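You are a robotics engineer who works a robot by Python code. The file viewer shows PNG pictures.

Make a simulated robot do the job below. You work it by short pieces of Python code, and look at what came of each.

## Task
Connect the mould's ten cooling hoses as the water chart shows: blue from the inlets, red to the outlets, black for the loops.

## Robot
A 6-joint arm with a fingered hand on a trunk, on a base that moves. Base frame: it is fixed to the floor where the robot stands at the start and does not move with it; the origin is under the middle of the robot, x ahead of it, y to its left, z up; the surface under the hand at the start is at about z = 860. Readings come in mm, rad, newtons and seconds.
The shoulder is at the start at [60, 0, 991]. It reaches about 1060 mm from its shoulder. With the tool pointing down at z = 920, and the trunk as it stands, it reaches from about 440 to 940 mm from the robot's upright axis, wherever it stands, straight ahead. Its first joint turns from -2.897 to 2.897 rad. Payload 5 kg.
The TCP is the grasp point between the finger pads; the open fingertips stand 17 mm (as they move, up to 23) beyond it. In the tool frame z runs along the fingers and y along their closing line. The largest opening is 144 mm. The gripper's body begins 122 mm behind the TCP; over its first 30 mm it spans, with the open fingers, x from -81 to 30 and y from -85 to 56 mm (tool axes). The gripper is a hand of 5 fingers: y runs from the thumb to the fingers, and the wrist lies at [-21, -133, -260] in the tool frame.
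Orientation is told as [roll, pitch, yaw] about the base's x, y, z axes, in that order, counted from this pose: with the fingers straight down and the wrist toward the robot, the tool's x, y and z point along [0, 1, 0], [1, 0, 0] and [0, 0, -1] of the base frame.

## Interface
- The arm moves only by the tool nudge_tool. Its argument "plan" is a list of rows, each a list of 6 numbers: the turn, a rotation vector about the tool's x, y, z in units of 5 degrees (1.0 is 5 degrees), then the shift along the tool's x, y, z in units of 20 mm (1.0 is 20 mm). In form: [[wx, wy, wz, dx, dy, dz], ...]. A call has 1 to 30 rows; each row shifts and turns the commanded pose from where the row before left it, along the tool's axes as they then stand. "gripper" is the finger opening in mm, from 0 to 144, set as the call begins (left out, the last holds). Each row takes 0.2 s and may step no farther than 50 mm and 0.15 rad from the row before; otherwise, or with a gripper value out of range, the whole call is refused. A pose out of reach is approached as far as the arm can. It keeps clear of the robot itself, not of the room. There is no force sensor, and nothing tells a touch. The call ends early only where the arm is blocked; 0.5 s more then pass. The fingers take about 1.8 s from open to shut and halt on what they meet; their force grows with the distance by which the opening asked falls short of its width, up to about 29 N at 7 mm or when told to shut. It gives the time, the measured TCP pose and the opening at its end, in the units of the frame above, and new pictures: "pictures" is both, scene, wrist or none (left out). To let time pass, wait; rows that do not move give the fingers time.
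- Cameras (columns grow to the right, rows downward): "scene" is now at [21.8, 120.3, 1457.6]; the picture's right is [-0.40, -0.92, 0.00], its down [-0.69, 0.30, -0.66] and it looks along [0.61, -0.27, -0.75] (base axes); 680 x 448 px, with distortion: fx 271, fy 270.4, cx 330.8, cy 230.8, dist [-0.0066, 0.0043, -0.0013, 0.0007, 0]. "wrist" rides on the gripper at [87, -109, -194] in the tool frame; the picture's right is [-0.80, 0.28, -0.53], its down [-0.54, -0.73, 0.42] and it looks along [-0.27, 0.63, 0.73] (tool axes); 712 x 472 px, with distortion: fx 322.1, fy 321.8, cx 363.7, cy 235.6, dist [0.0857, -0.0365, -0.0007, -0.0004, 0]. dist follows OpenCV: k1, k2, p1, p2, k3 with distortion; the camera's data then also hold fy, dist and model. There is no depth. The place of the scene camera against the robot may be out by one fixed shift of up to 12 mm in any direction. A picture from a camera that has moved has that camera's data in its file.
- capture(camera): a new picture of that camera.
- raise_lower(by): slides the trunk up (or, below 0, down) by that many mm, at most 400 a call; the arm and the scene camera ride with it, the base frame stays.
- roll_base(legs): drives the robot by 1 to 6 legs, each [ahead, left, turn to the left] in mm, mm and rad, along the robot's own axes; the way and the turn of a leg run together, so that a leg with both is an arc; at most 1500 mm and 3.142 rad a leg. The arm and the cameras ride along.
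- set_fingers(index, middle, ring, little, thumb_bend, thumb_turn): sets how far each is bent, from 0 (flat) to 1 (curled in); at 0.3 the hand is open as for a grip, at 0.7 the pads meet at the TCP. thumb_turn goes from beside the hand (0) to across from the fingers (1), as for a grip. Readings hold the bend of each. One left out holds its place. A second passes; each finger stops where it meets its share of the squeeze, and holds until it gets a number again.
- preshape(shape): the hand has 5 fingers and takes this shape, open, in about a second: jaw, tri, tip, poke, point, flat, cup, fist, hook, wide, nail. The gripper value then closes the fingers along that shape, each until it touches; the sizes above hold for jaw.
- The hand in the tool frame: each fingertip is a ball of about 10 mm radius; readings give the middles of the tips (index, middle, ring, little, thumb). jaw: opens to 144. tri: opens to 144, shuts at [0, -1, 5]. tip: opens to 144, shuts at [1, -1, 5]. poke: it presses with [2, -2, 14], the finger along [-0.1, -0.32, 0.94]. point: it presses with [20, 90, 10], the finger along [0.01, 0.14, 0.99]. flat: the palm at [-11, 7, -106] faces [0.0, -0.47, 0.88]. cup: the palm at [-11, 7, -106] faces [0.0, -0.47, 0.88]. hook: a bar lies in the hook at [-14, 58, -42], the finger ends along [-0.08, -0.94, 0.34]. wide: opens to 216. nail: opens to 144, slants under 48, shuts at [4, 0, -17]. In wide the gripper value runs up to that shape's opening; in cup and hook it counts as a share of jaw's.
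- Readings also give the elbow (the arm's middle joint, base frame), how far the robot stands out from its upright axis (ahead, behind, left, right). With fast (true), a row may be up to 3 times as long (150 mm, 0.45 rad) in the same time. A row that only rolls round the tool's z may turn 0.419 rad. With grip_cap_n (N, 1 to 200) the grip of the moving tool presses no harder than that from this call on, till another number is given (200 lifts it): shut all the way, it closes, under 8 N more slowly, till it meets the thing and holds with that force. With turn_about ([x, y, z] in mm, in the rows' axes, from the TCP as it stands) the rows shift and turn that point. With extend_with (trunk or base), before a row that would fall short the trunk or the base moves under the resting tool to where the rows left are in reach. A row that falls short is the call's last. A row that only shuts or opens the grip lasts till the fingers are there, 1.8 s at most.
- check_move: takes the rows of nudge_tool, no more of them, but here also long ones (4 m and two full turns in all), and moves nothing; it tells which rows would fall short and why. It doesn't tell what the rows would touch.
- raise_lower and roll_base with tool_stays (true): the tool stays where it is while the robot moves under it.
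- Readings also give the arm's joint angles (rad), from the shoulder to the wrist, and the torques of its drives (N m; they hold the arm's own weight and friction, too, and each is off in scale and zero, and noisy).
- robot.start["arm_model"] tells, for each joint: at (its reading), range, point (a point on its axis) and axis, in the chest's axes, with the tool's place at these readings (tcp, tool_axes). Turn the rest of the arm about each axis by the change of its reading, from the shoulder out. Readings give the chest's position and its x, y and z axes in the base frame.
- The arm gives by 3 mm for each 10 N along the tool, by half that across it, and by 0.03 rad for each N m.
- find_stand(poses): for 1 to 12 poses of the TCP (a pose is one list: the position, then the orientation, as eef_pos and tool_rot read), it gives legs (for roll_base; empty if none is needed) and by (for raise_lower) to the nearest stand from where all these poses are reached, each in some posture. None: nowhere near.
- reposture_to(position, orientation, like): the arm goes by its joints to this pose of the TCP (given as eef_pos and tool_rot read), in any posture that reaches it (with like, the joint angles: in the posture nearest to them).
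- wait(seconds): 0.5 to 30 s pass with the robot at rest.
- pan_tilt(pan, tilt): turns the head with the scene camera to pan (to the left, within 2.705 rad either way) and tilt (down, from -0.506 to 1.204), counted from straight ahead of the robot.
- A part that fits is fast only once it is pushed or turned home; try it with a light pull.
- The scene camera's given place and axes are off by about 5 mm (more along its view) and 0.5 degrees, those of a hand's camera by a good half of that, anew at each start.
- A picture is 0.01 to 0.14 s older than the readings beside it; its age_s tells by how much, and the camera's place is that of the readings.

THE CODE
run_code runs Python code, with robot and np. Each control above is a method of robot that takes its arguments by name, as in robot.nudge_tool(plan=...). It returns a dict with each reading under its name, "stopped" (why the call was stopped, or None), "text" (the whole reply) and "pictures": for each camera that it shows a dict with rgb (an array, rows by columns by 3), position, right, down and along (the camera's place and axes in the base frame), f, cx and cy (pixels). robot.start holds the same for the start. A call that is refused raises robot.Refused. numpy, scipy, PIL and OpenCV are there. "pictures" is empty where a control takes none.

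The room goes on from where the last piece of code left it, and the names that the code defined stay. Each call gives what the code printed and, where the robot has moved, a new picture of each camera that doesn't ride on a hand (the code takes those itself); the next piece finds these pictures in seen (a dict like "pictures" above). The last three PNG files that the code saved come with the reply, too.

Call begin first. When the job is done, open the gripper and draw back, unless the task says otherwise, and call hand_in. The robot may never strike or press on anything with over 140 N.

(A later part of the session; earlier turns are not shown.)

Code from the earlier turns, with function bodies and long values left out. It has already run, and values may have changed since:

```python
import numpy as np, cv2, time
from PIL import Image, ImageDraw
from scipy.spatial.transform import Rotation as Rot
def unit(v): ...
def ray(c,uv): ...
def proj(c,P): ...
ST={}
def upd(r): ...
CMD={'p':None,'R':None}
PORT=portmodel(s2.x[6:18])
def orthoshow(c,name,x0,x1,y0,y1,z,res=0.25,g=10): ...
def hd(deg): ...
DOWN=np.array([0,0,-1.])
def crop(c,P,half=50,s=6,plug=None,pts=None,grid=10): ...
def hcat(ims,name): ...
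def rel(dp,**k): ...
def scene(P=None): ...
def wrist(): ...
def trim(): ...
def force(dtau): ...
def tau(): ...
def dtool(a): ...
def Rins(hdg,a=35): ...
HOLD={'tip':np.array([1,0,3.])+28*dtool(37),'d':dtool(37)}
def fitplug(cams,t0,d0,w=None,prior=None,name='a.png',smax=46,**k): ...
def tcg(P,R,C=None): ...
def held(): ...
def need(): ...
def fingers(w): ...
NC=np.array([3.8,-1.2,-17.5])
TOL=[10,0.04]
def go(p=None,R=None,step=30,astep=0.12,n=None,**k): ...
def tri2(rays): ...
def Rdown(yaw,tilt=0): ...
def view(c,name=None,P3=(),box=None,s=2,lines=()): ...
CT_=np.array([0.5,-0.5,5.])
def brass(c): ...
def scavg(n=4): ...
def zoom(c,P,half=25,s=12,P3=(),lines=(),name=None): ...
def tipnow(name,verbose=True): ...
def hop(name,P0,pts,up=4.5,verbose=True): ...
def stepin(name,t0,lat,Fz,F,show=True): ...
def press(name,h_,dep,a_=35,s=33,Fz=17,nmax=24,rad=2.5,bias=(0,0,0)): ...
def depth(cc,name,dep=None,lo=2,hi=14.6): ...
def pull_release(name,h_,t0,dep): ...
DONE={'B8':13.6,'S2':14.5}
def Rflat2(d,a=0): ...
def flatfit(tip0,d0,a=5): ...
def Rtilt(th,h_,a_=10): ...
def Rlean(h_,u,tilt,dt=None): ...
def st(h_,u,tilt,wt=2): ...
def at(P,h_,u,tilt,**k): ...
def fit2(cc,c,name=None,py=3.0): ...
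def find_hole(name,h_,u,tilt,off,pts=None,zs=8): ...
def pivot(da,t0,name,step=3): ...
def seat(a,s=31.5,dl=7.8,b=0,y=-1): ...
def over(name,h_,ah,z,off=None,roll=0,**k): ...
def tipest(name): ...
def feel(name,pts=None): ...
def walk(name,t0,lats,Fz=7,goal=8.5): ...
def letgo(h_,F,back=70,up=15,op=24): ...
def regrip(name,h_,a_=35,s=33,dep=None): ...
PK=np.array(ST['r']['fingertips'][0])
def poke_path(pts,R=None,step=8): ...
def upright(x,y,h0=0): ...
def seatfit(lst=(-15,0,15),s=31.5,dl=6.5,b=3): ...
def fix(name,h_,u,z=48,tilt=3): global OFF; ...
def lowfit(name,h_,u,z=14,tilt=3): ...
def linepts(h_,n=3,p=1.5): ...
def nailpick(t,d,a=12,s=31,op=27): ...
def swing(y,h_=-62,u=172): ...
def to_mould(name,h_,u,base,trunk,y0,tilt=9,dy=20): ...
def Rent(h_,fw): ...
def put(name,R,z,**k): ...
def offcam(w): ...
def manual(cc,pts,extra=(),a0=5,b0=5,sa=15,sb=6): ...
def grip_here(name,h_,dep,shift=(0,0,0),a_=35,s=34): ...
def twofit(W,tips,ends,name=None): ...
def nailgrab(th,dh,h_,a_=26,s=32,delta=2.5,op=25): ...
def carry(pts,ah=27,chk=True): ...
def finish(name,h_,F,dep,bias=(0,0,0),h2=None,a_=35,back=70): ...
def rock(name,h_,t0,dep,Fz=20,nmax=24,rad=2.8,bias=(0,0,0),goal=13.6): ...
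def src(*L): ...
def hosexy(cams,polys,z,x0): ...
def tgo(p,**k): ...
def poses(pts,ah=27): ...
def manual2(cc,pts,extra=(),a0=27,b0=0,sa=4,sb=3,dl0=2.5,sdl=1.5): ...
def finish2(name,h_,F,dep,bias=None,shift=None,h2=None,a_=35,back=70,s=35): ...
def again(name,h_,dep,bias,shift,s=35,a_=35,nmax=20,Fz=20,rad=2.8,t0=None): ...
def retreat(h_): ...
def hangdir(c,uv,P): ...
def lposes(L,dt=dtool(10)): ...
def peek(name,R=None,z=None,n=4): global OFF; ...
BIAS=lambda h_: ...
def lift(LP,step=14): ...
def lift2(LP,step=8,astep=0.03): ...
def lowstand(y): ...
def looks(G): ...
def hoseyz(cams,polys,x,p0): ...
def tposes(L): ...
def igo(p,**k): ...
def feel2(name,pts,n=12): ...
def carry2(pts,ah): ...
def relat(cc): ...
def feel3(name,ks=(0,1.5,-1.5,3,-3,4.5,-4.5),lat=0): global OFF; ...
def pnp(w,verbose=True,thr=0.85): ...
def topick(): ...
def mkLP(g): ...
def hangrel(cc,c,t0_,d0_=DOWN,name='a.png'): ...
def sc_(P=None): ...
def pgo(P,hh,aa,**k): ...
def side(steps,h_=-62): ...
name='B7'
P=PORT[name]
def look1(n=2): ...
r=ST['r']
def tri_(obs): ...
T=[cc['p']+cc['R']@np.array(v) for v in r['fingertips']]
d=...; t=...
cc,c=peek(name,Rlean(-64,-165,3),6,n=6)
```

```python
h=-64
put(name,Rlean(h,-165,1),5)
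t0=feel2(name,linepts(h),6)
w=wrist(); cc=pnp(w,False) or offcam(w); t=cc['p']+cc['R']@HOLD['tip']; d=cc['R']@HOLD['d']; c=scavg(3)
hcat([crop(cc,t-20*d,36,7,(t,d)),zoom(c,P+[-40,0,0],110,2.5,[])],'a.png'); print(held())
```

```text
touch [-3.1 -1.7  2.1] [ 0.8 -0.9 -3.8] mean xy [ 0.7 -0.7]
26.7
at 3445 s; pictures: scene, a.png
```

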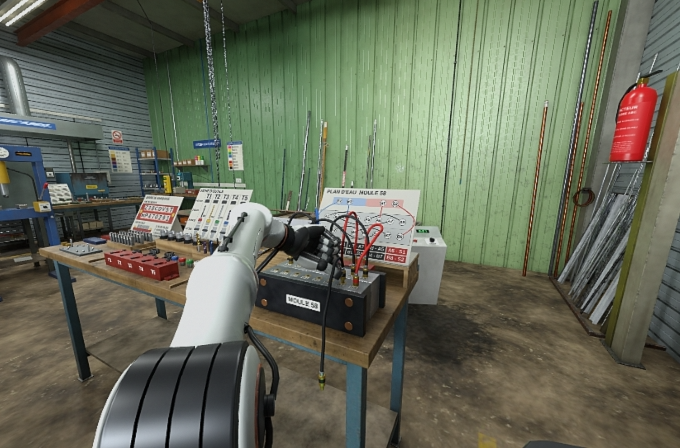

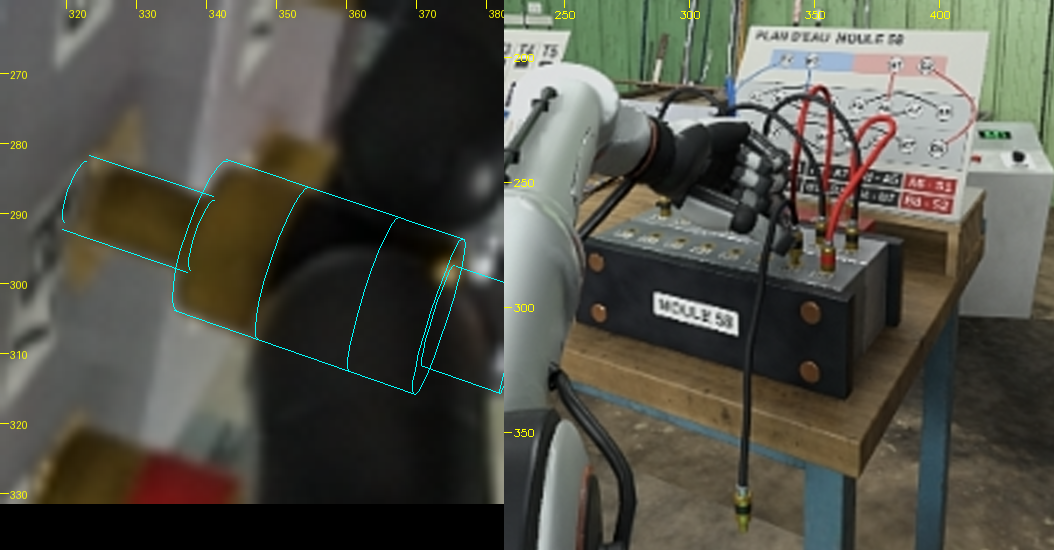

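```python
f_=hd(h)[:2]; s_=hd(h-90)[:2]
L=[a*f_+b*s_ for a,b in [(0.5,0.7),(0.5,0.7),(1,1.5),(1.5,0.7),(0.7,0),(0.5,2),(1.5,1.5),(2,0.7),(0.5,1),(1,2.5),(1,1)]]
F,cc=walk(name,t0,L,goal=8)
dep,t,d=depth(cc,name,7); print(dep,np.degrees(-d[:2]))
c=scavg(2); hcat([crop(cc,t-20*d,36,7,(t,d)),zoom(c,P+[-40,0,0],110,2.5,[])],'a.png')
```

```text
[-0.4 -0.8] F [0.9 0.3 3.6] tip [ 0.3 -1.1 -4.5] sep 26.7
[-0.4 -0.8] F [1.7 0.9 5.3] tip [-1.3 -1.  -4.9] sep 26.7
[-0.9 -1.6] F [2.  0.8 6.4] tip [-1.  -1.  -5.2] sep 26.7
[ 0.  -1.7] F [1.1 2.  6.3] tip [-1.1 -1.5 -5.5] sep 26.7
[ 0.3 -0.6] F [-0.6  0.   6.3] tip [-0.7 -1.2 -5.5] sep 26.8
[-1.6 -1.3] F [4.1 1.3 6. ] tip [-1.6 -1.  -7.1] sep 26.9
[-0.7 -2. ] F [1.3 1.7 4.7] tip [-0.  -2.1 -7.8] sep 26.9
[ 0.2 -2.1] F [-0.8  0.4  5.7] tip [ 0.1 -1.5 -8.7] sep 26.3
7.867728912056009 [-1.117 -0.081]
at 3448 s; pictures: scene, a.png
```

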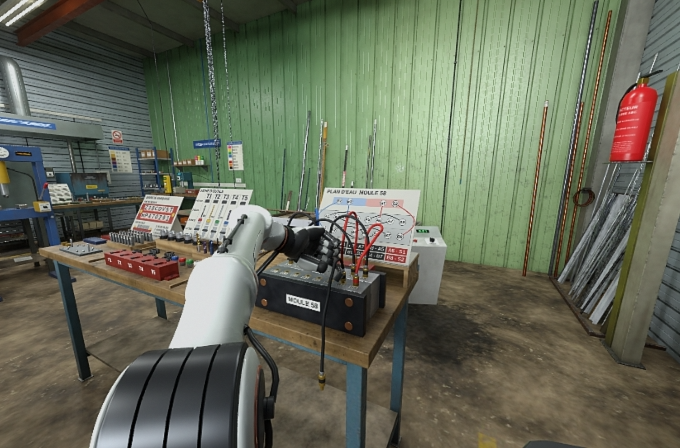

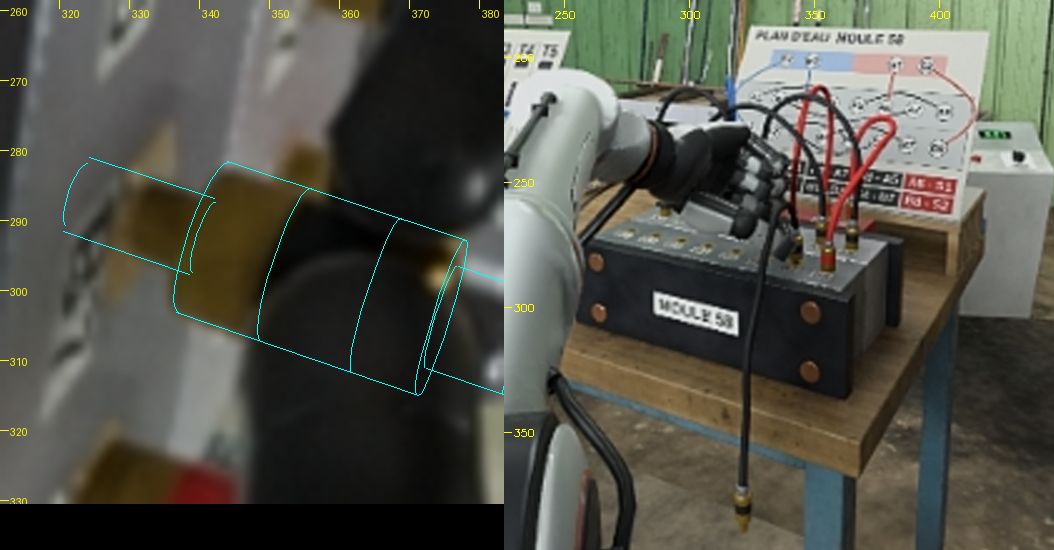

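```python
rel([0,0,max(F[2],0)*0.5]); go(gripper=24,grip_cap_n=200); TOL[:]=[10,0.04]
w=wrist(); cc=pnp(w,False) or offcam(w); dep,t,d=depth(cc,name,7.5); print(dep); i1=crop(cc,t-20*d,36,6,(t,d))
rel(-20*hd(h)+[0,0,2],step=5)
w=wrist(); cc=pnp(w,False) or offcam(w); dep,t,d=depth(cc,name,dep); print(dep); i2=crop(cc,t-20*d,36,6,(t,d))
c=scavg(2); hcat([i1,i2,zoom(c,P+[-40,0,0],110,2.2,[])],'a.png')
```

```text
4.358246289236149
1.6870212482219813
at 3454 s; pictures: scene, a.png
```

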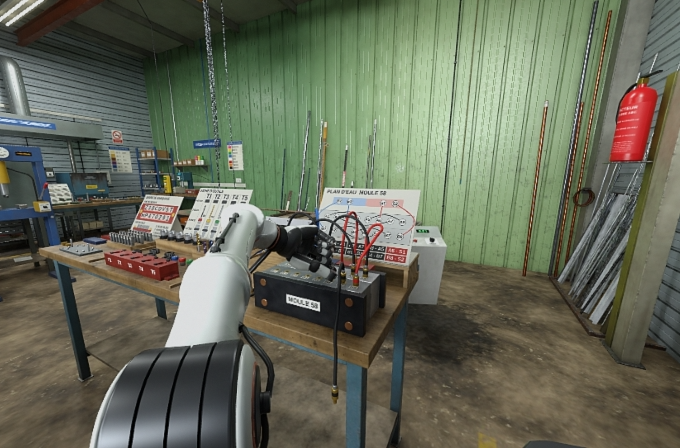

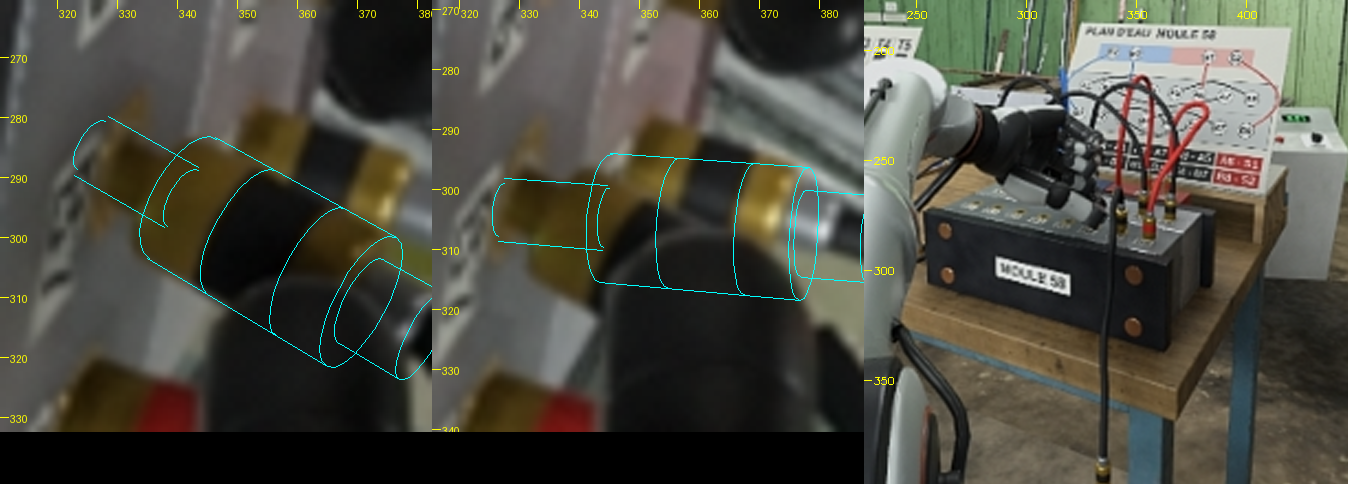

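```python
c=scavg(6); w=wrist(); cc=pnp(w,False) or offcam(w)
def gam(im,g=0.6): return Image.fromarray((255*(np.asarray(im.convert('RGB')).astype(float)/255)**g).astype(np.uint8))
hcat([gam(view(c,box=(325,255,358,291),s=18)),gam(view(w,box=(315,275,410,370),s=7))],'a.png')
print(proj(cc,P),proj(c,P)); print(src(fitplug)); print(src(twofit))
```

```text
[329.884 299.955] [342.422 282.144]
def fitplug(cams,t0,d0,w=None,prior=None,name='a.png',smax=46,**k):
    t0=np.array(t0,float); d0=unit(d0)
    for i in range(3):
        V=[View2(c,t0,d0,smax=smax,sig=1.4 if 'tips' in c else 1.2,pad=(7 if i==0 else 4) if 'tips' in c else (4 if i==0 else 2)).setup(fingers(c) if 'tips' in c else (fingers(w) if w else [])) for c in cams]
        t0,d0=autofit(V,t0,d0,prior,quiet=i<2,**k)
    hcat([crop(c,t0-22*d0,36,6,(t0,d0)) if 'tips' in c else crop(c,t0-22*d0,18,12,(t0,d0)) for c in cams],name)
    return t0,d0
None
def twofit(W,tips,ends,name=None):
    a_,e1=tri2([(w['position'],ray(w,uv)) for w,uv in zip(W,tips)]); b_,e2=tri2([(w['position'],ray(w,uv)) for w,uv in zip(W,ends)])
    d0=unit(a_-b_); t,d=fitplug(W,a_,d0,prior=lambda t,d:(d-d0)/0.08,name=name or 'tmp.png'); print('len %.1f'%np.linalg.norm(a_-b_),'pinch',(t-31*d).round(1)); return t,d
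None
at 3454 s; pictures: a.png
```

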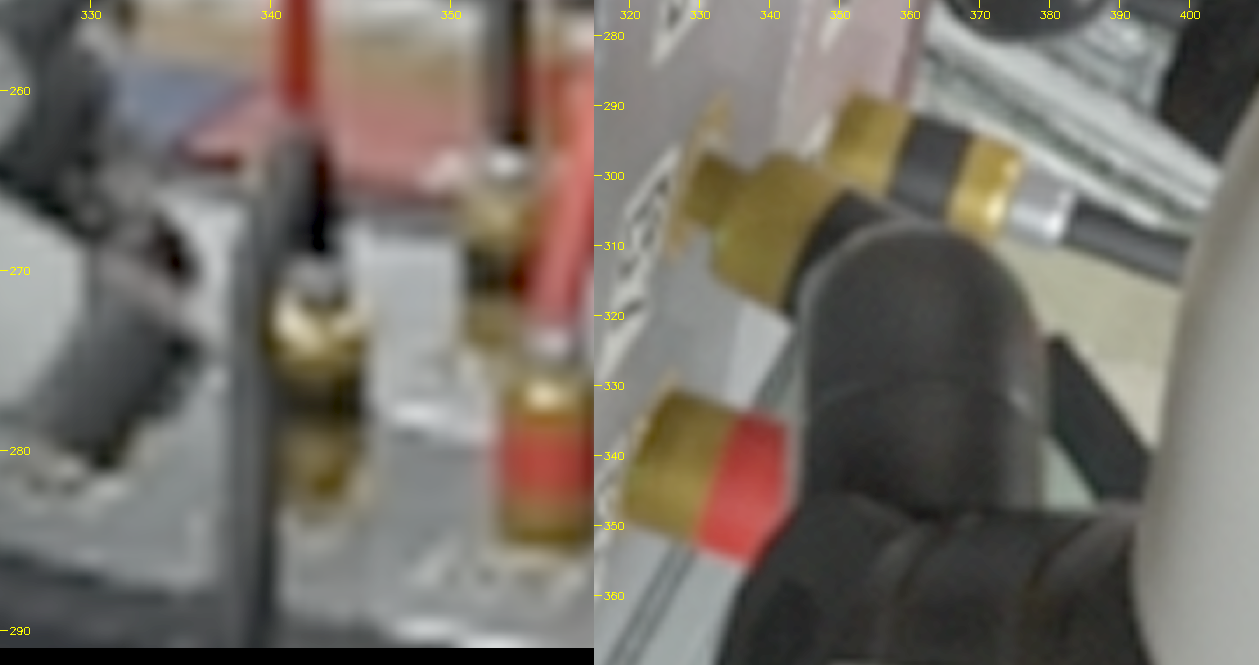

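```python
def cocked(cc,c,name,d0,dep0=7):
    P=PORT[name]
    def prior(t,d):
        m=t+d*(P[2]-1.5-t[2])/d[2]; return (m[:2]-P[:2])/0.7
    t,d=fitplug([cc,c],P+dep0*d0,d0,w=cc,prior=prior)
    print('along depth %.1f tilt %.1f az %.0f'%((P[2]-t[2])/-d[2],np.degrees(np.arccos(-d[2])),np.degrees(np.arctan2(-d[1],-d[0])))); return t,d
rel(-50*hd(h)+[0,0,13],step=12)
w=wrist(); cc=pnp(w,False) or offcam(w); c=scavg(3)
d0=-(np.cos(np.radians(22))*np.array([0,0,1.])+np.sin(np.radians(22))*hd(-152))
t,d=cocked(cc,c,name,d0)
```

```text
fit tip [ 426.068 -500.553  964.681] d [ 0.272  0.001 -0.962] rms 0.83 sd [0.478 0.437 0.206 0.014 0.017]
along depth 5.9 tilt 15.8 az -180
at 3455 s; pictures: scene, a.png
```

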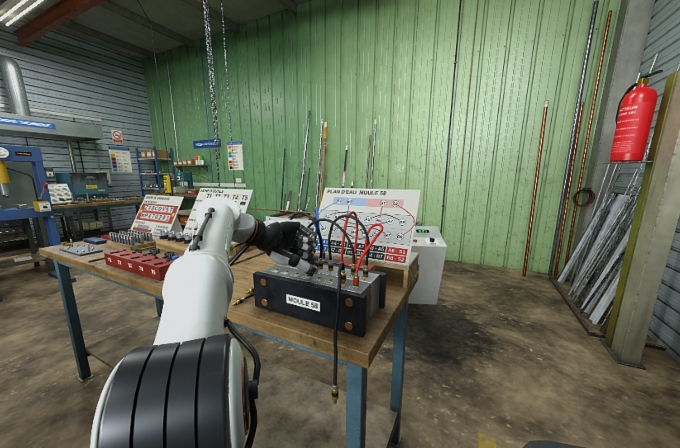

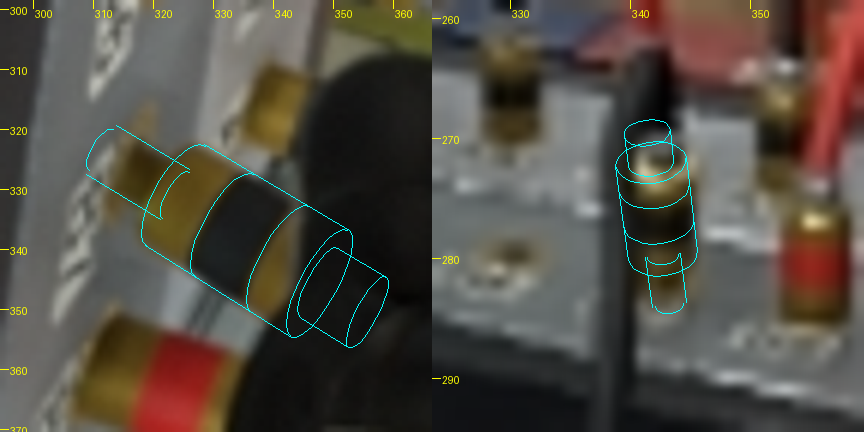

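```python
upd(robot.preshape(shape='tip')); go(gripper=28)
R=Rlean(h,-157,8,dt=dtool(35))
go(tcg(P+[0,0,40]-hd(h)*30+5*hd(-157),R,CT_),R,step=12,astep=0.06); w=wrist(); cc=pnp(w,False) or offcam(w); c=scavg(4)
def cocked2(cc,c,name,tilt0,az0,dep0=6.5,saz=6):
    P=PORT[name]; d0=-(np.cos(np.radians(tilt0))*np.array([0,0,1.])+np.sin(np.radians(tilt0))*hd(az0))
    def prior(t,d):
        m=t+d*(P[2]-1.5-t[2])/d[2]; return np.r_[(m[:2]-P[:2])/0.5,(d@hd(az0+90))/(0.25*np.radians(saz))*3]
    t,d=fitplug([cc],P+dep0*d0,d0,w=cc,prior=prior)
    hcat([crop(cc,t-22*d,36,7,(t,d)),crop(c,t-22*d,16,15,(t,d))],'a.png')
    print('along depth %.1f tilt %.1f az %.0f'%((P[2]-t[2])/-d[2],np.degrees(np.arccos(-d[2])),np.degrees(np.arctan2(-d[1],-d[0])))); return t,d
t,d=cocked2(cc,c,name,13,-157)
```

```text
fit tip [ 425.545 -498.649  963.383] d [ 0.206  0.08  -0.975] rms 0.65 sd [0.46  0.36  0.195 0.008 0.014]
along depth 7.1 tilt 12.8 az -159
at 3460 s; pictures: scene, a.png
```

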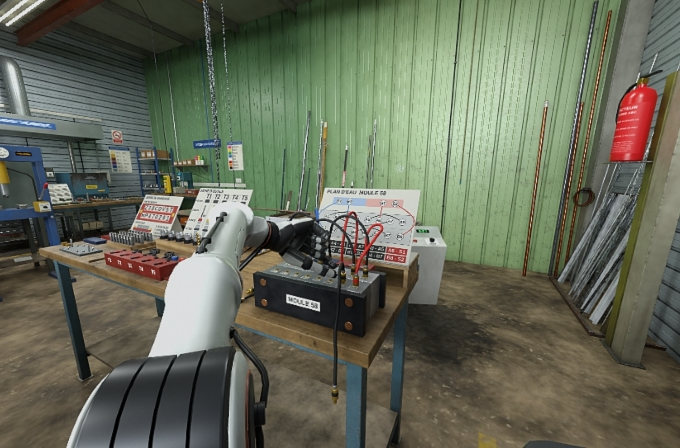

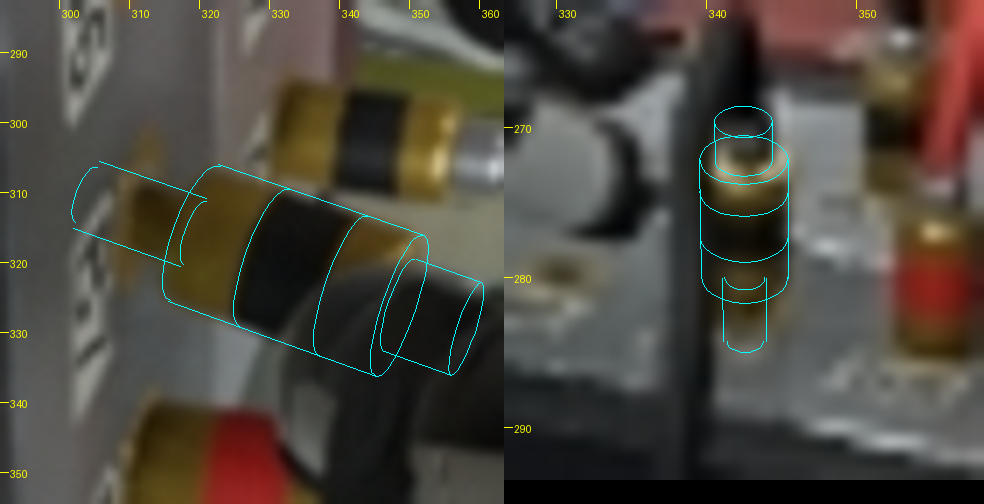

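```python
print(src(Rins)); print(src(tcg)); print(CT_)
def grip_tilt(name,h_,t,d,shift=(0,0,0),a_=35,s=34):
    tilt=np.degrees(np.arccos(-d[2])); az=np.degrees(np.arctan2(-d[1],-d[0]))
    R=Rlean(h_,az,tilt,dt=dtool(a_)); g=t-s*d+np.array(shift,float)
    go(tcg(g-24*hd(h_)+[0,0,6],R,CT_),R,step=8,astep=0.04); trim(); w=wrist(); cc=pnp(w,False) or offcam(w)
    off=(cc['p']-CMD['p']); go(tcg(g,R,CT_)-off,R,step=6); w=wrist(); cc=pnp(w,False) or offcam(w); e=cc['p']+cc['R']@CT_-g
    if np.linalg.norm(e)>1.2: rel(-e*0.8)
    w=wrist(); cc=pnp(w,False) or offcam(w); i0=crop(cc,g,32,6,(t,d))
    go(gripper=0,grip_cap_n=200); need(); w=wrist(); cc=pnp(w,False) or offcam(w)
    HOLD['tip']=cc['R'].T@(t-cc['p']); HOLD['d']=cc['R'].T@d
    return cc,[i0,crop(cc,g,32,6,(t,d))]
cc,ims=grip_tilt(name,h,t,d,shift=-1.0*hd(h)); print(held()); hcat(ims,'a.png')
```

```text
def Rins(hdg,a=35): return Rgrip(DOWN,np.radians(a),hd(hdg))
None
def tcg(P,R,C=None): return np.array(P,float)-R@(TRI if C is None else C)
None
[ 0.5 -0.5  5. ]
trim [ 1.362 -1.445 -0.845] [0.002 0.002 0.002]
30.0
at 3464 s; pictures: scene, a.png
```

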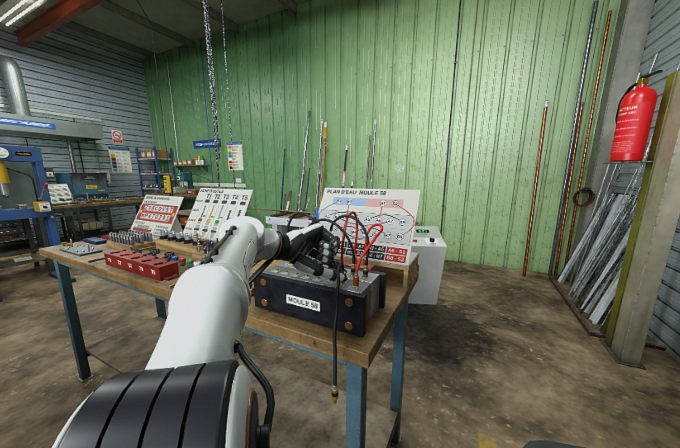

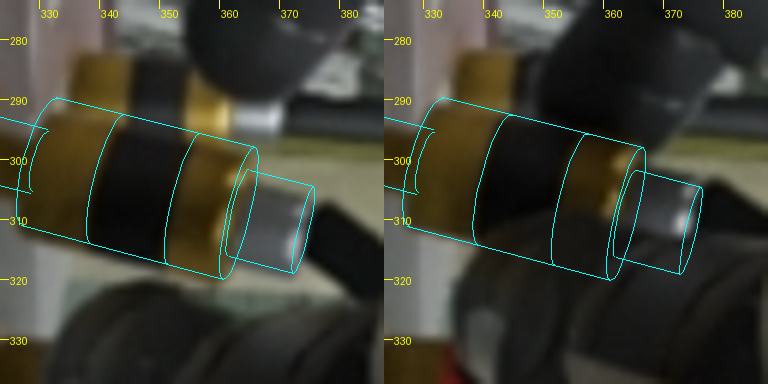

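```python
def upright(name,cc,over=0,dz=-1.0,n=4):
    P=PORT[name]; d=cc['R']@HOLD['d']; piv=P+[0,0,-3]-(cc['p']-CMD['p']); p0=CMD['p'].copy(); R0_=CMD['R'].copy()
    ax=unit(np.cross(d,DOWN)); ang=np.arccos(-d[2])+np.radians(over); TOL[:]=[30,0.09]; t0=tau()
    for k in range(1,n+1):
        Q=Rot.from_rotvec(ax*ang*k/n).as_matrix(); go(piv+Q@(p0-piv)+[0,0,dz*k/n],Q@R0_,step=5,astep=0.04); need(); F=force(tau()-t0)
        print(k,F.round(1),'sep %.1f'%held(),end=' | ')
    w=wrist(); cc=pnp(w,False) or offcam(w); t=cc['p']+cc['R']@HOLD['tip']; print('\nhand says',(t-P).round(1))
    dep,t,d=depth(cc,name,7); print('depth %.1f'%dep,np.degrees(-d[:2]).round(1))
    return t0,cc,dep,t,d
print(CMD.keys())
t0,cc,dep,t,d=upright(name,cc); c=scavg(3)
hcat([crop(cc,t-22*d,36,7,(t,d)),crop(c,t-22*d,16,15,(t,d))],'a.png')
```

```text
dict_keys(['p', 'R'])
1 [-0.8 -0.7  0.1] sep 30.0 | 2 [-1. -0.  1.] sep 29.7 | 3 [1.  1.6 1.9] sep 29.1 | 4 [0.5 0.6 0.2] sep 29.9 | 
hand says [ 1.2  1.6 -7.7]
depth 7.4 [-0.3  2.6]
at 3469 s; pictures: scene, a.png
```

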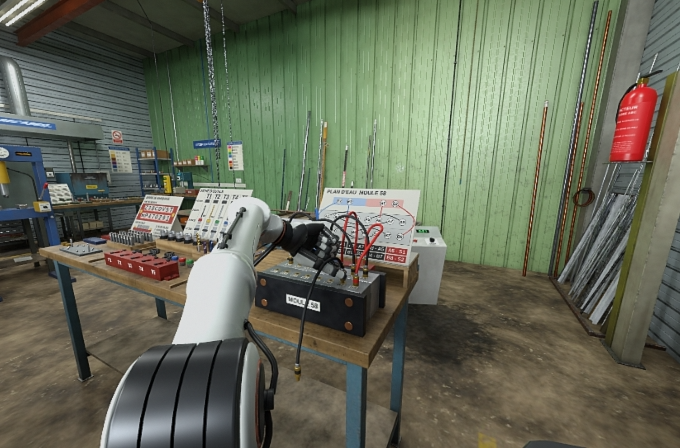

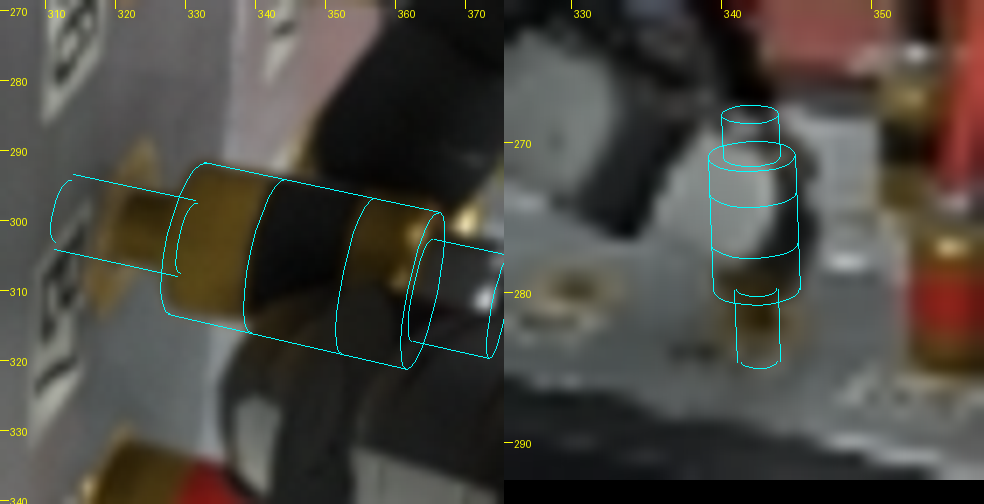

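```python
HOLD['tip']=cc['R'].T@(P+[0,0,-dep]-cc['p']); HOLD['d']=cc['R'].T@DOWN
t0=tau()
dep,ims=rock(name,h,t0,dep,bias=3.4*hd(h-90)+2.2*hd(h)+[0,-0.5,0],nmax=26)
if dep>13.6: ims.append(pull_release(name,h,t0,dep)); DONE[name]=dep
hcat(ims,'a.png')
```

```text
B7 [4 4 4] 7.8/7.9 d-0.8 | [4 3 9] 8.5/9.1 d-1.2 | [ 6  2 12] 9.9/9.7 d0.8 | [ 3  3 10] 14.0/13.5 d-0.3 | [-2  2 14] 14.7/14.7 d-0.3 | [ 5  5 17] 14.6/15.3 d0.0
pull [ 4.8  4.8 -7. ] depth 14.7
B7 free: depth 14.4
at 3480 s; pictures: scene, a.png
```

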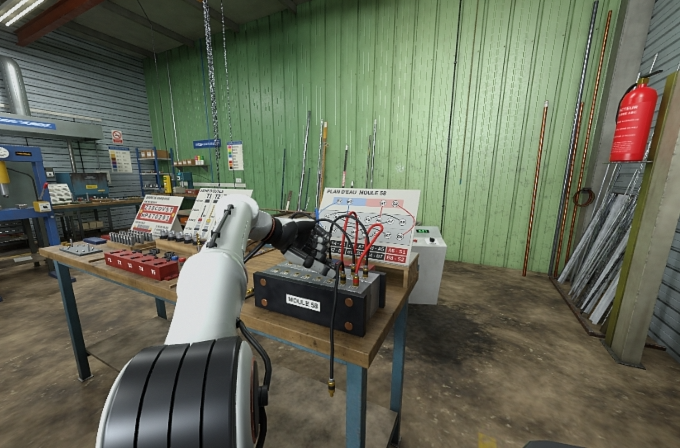

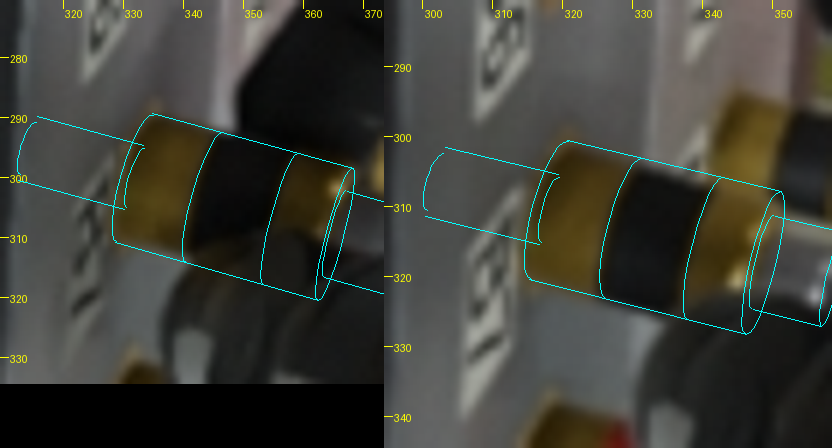

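```python
rel(-60*hd(h)+[0,0,20],step=10); rel([-40,20,60],step=15)
c=scene(); zoom(c,P+[-60,0,-40],130,3,[]).save('a.png')
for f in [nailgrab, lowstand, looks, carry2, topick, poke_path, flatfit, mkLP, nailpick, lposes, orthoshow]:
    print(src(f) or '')
```

```text
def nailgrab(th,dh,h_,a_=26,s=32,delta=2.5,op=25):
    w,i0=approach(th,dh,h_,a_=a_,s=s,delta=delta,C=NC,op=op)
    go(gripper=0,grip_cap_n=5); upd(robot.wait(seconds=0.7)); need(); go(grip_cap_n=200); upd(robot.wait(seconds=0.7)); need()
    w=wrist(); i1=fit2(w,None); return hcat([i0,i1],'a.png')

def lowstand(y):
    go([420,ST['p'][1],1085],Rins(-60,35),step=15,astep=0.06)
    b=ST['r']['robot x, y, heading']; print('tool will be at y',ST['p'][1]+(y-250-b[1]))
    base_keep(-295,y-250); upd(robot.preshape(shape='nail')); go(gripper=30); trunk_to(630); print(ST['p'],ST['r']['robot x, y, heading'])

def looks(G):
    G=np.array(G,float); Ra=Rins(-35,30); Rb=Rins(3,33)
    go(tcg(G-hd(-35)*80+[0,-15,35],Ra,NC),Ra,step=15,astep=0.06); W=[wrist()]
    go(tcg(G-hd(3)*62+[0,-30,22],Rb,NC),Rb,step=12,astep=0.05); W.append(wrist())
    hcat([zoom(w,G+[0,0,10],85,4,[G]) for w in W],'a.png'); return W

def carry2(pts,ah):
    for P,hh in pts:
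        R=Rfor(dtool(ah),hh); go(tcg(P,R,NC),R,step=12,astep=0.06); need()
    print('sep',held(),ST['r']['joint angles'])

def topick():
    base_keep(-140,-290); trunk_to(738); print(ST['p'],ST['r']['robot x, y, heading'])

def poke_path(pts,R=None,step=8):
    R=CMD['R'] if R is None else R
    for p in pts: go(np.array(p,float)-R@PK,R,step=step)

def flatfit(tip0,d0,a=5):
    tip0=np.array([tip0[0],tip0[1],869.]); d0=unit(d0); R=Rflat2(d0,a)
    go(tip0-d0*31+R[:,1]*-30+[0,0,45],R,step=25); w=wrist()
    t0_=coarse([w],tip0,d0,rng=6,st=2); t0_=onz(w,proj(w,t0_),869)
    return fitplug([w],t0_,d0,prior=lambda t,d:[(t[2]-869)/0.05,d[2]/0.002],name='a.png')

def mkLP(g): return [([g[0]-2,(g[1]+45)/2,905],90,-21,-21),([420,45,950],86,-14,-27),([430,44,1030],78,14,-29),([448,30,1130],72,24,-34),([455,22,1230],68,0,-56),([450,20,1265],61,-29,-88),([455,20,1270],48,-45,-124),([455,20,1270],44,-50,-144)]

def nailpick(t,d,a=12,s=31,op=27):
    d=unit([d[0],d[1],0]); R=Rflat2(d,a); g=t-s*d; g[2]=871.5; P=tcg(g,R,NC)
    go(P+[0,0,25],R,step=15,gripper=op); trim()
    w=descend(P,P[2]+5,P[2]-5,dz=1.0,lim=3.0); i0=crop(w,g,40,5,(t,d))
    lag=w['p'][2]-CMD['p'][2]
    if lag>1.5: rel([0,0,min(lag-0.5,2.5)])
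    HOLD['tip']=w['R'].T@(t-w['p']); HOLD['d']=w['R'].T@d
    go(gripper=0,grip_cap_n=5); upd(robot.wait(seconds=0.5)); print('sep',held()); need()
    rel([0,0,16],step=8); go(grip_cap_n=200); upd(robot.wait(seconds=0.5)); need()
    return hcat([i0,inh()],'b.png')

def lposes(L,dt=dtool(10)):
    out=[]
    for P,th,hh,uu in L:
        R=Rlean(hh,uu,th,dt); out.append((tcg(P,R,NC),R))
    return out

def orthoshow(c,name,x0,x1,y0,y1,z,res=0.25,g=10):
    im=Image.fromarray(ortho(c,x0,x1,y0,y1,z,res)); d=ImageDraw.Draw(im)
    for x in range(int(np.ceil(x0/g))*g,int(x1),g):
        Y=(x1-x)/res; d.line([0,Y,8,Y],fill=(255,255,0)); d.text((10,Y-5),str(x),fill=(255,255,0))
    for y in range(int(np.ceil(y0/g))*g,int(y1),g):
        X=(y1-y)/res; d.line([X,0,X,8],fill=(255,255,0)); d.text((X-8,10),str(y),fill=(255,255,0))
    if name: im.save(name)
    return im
at 3484 s; pictures: scene, a.png
```

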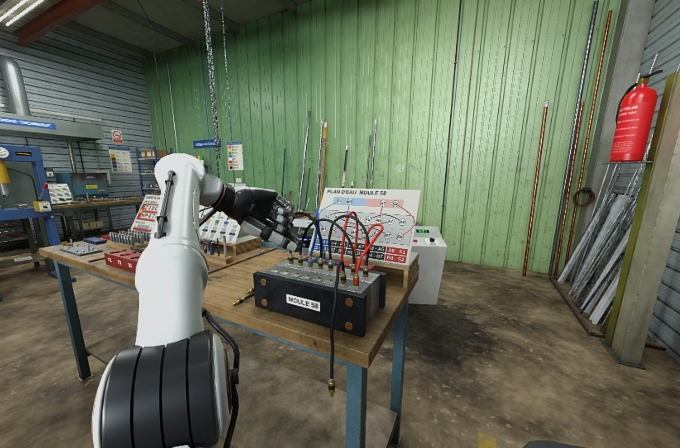

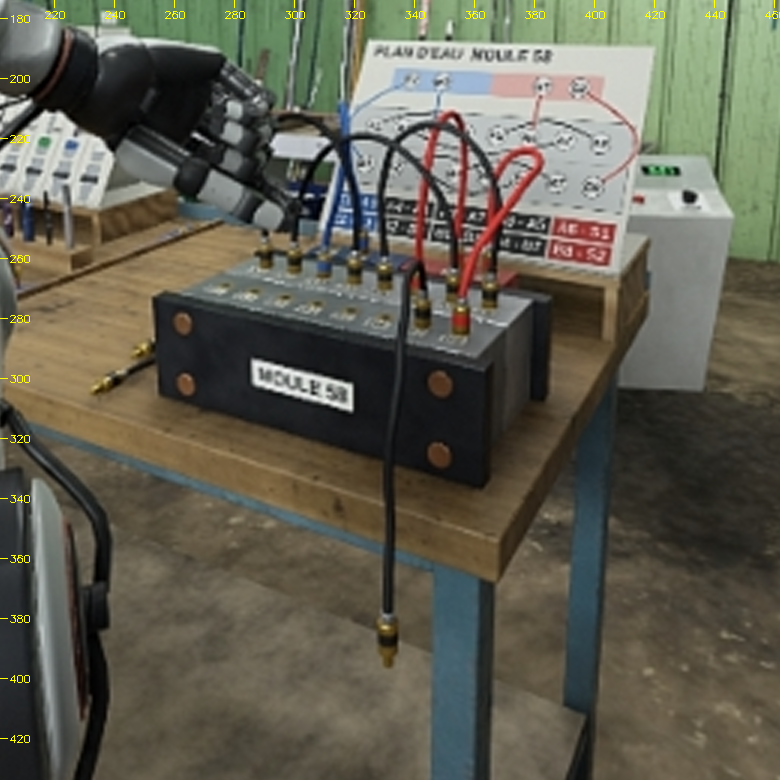

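```python
print(ST['p']); topick()
upd(robot.preshape(shape='poke'))
go([400,-90,1060],Rdown(10,15),step=20,astep=0.08); w=wrist()
orthoshow(w,'a.png',290,800,-260,230,869,0.6,20); c=scene([450,-50,900]); zoom(c,[480,-40,870],130,4,[]).save('b.png')
```

```text
[ 343.2 -396.  1085.8]
[ 383.5   51.  1084.3] [-140.2, -293.6, 1.837]
at 3493 s; pictures: scene, a.png, b.png
```

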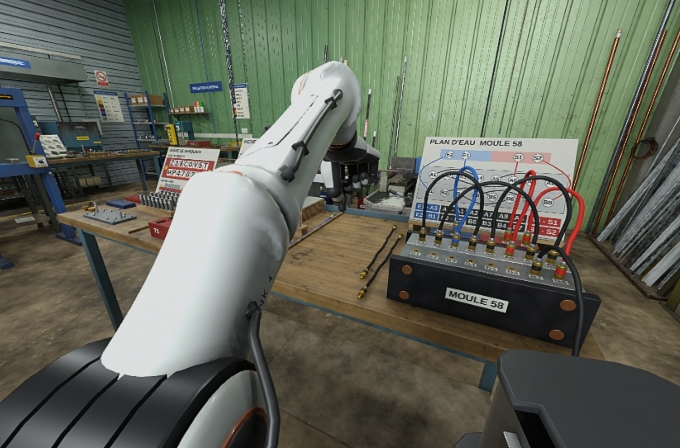

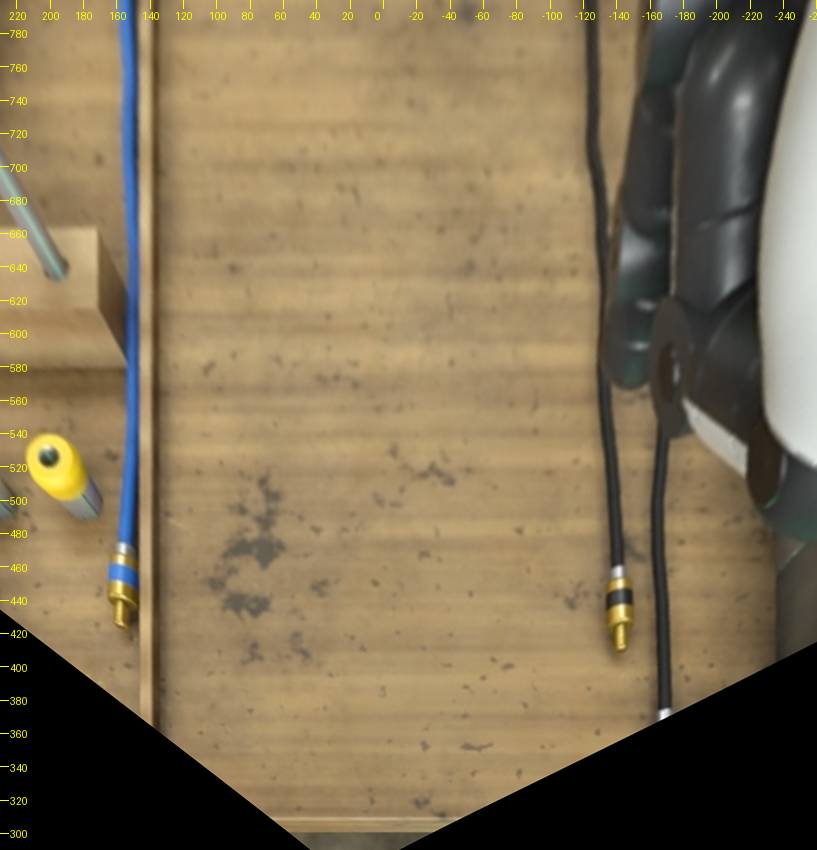

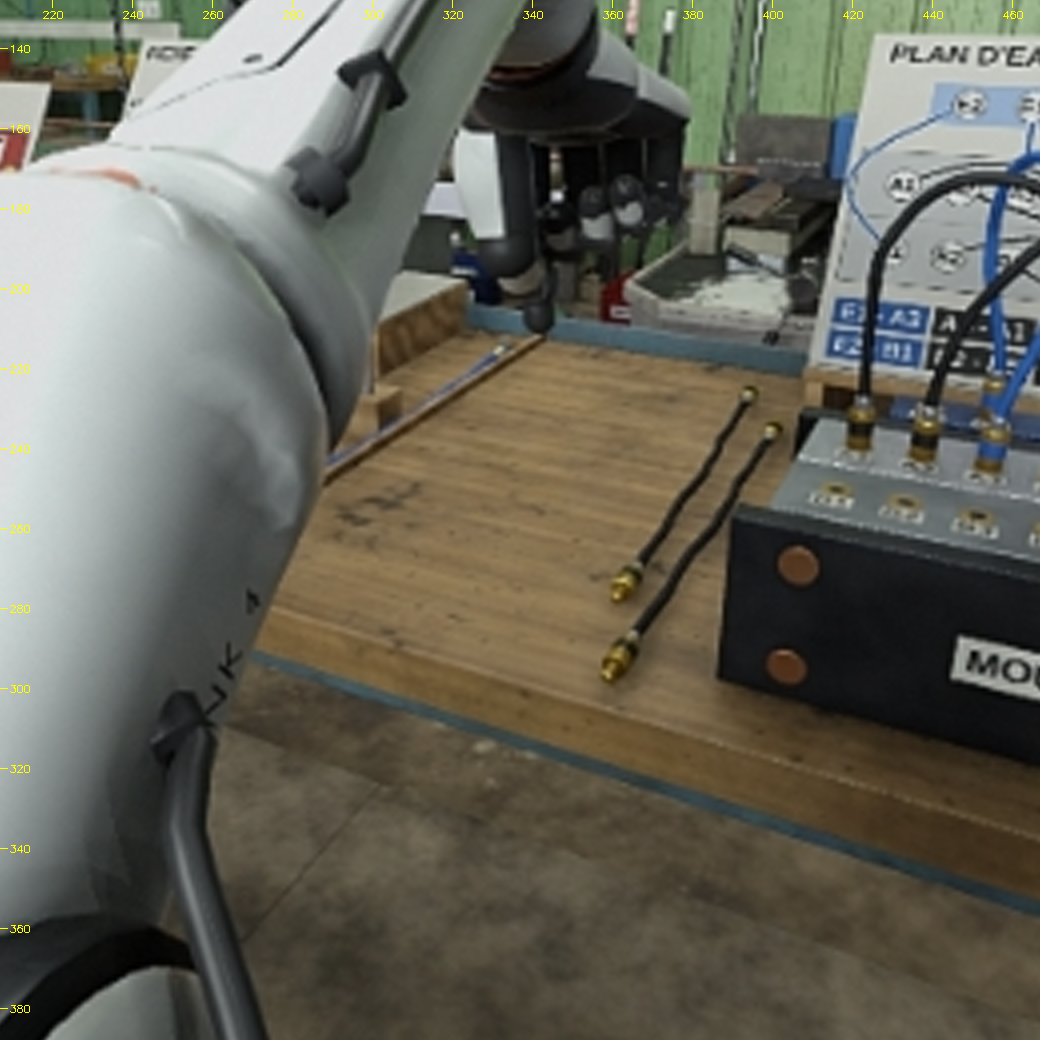

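```python
RP=Rdown(80,0)
go(np.array([414,-155.5,925])-RP@PK,RP,step=20,astep=0.08); trim()
poke_path([(414,-155.5,885),(414,-155.5,874.5)],step=8)
poke_path([(416,-128,874.5)],step=6)
poke_path([(416,-134,874.5),(416,-136,900)],step=8)
w=wrist(); orthoshow(w,'a.png',330,560,-200,-20,869,0.3,20)
```

```text
trim [ 1.192 -0.944 -3.217] [-0.001  0.006 -0.002]
at 3503 s; pictures: scene, a.png
```

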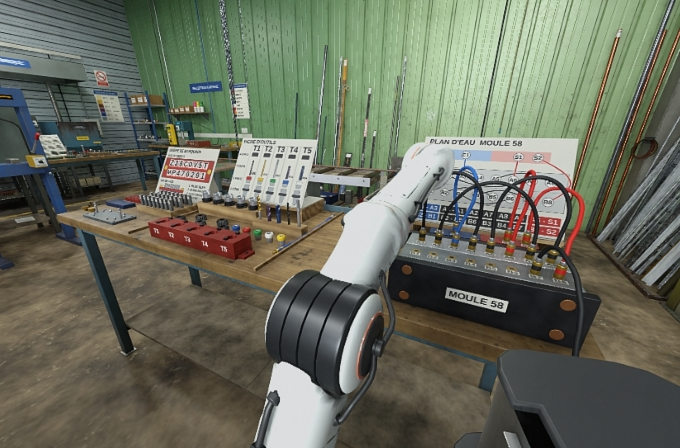

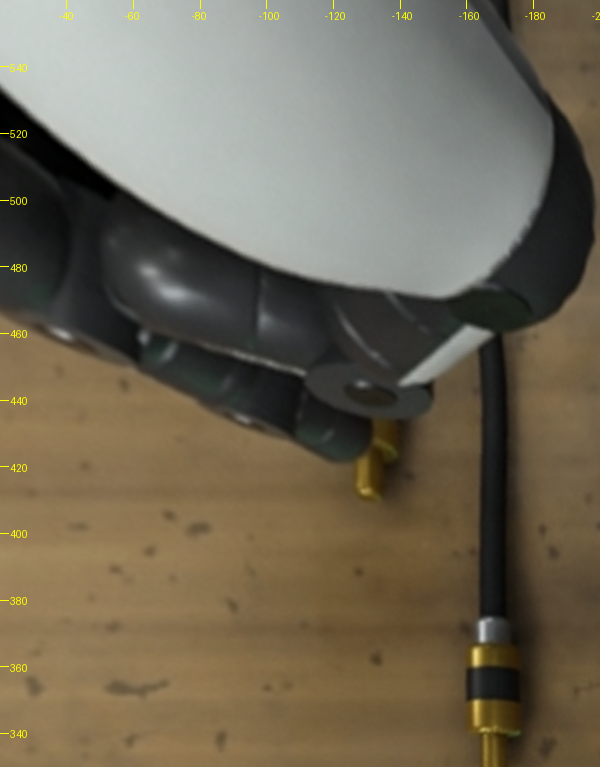

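```python
poke_path([(440,-153,900),(440,-153,873.5)],step=8)
poke_path([(441,-120,873.5),(446,-85,873.5),(450,-70,873.5)],step=7)
poke_path([(448,-78,874),(448,-80,930)],step=10)
go([400,-70,1050],Rdown(10,15),step=20,astep=0.08); w=wrist(); orthoshow(w,'a.png',330,700,-200,60,869,0.45,20)
```

```text
at 3516 s; pictures: scene, a.png
```

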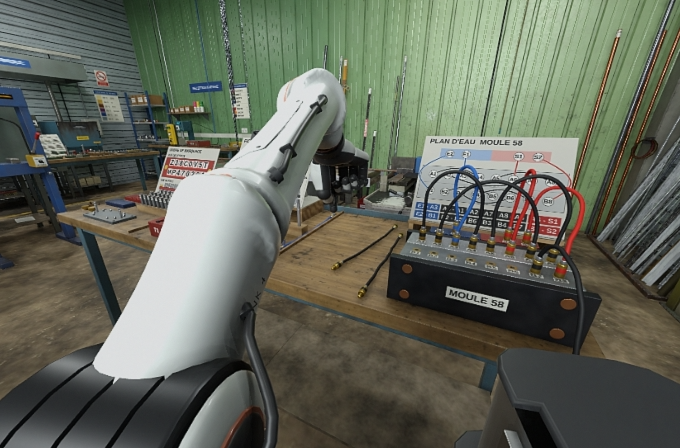

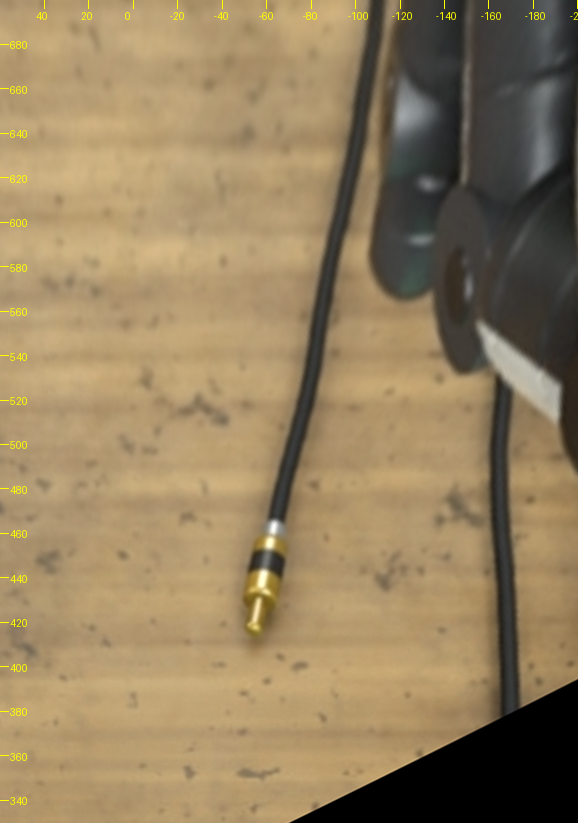

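```python
upd(robot.preshape(shape='nail')); go(gripper=30)
t,d=flatfit([415,-54.5],[-0.98,0.19,0],8); print(t,d)
```

```text
fit tip [414.22  -52.98  868.996] d [-0.977  0.212  0.   ] rms 0.44 sd [0.097 0.163 0.071 0.011 0.002]
[414.22  -52.98  868.996] [-0.977  0.212  0.   ]
at 3522 s; pictures: scene, a.png
```

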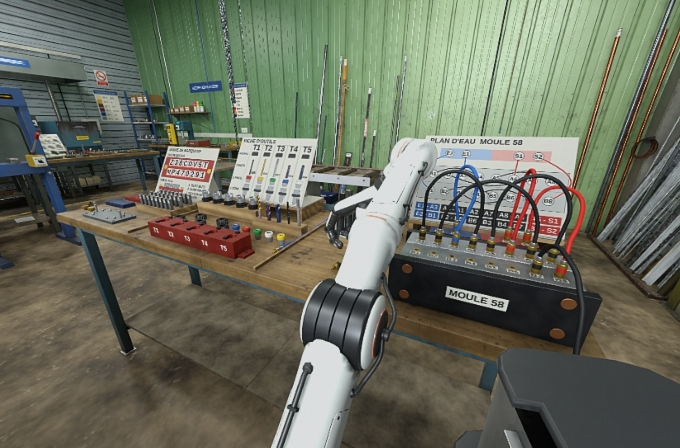

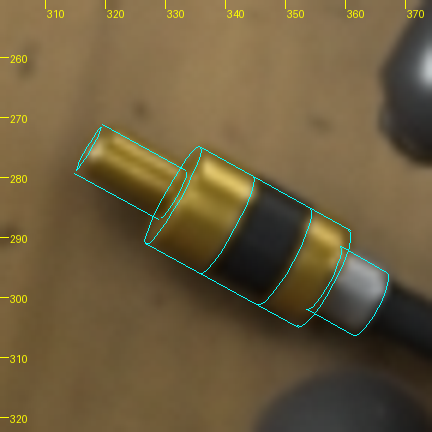

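```python
LP=mkLP(t-31*d)
nailpick(t,d,s=30); print(held(), np.array(ST['r']['fingertips'])[[0,4]])
```

```text
trim [-2.15  -0.116  1.301] [-0.    -0.003  0.   ]
stop z 851.5923525620509 F [-0.948 -1.183  5.183] lag [1.732 0.432 1.468] tips [450.741 -34.038 869.547 441.804 -82.446 870.997]
sep 34.0
a 8.4 b -2.5 s 30.3 delta 3.9 sep 31.0 tips [  4.5  13.9 -15.9   2.9 -17.1 -17.9]
31.0 [[  4.5  13.9 -15.9]
 [  2.9 -17.1 -17.9]]
at 3533 s; pictures: scene, b.png
```

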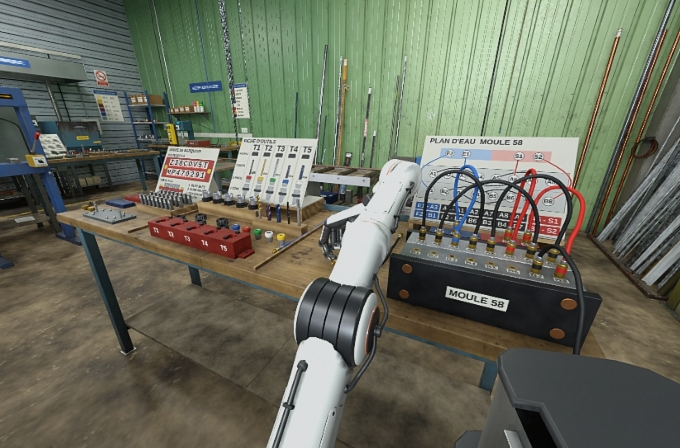

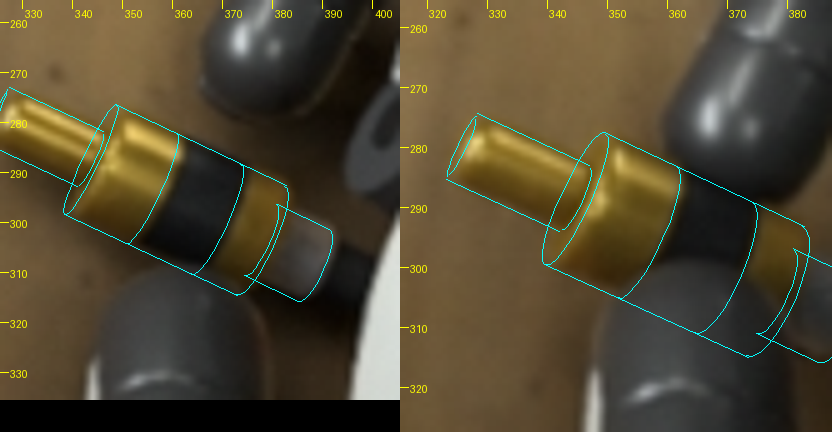

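```python
scene([450,-30,1080]); lift(LP)
```

```text
90 sep 31.0 | 86 sep 30.4 | 78 sep 30.1 | 72 sep 28.6 | 68 sep 28.6 | 61 sep 28.6 | 48 sep 28.1 | 44 sep 28.1 | 
in hand: tip [34.294  3.308 -9.754] a 4.0 b 7.4 s 31.3 off [-0.456  0.495  5.564] lean [-32.2 -31.4]
at 3552 s; pictures: scene, a.png, b.png
```

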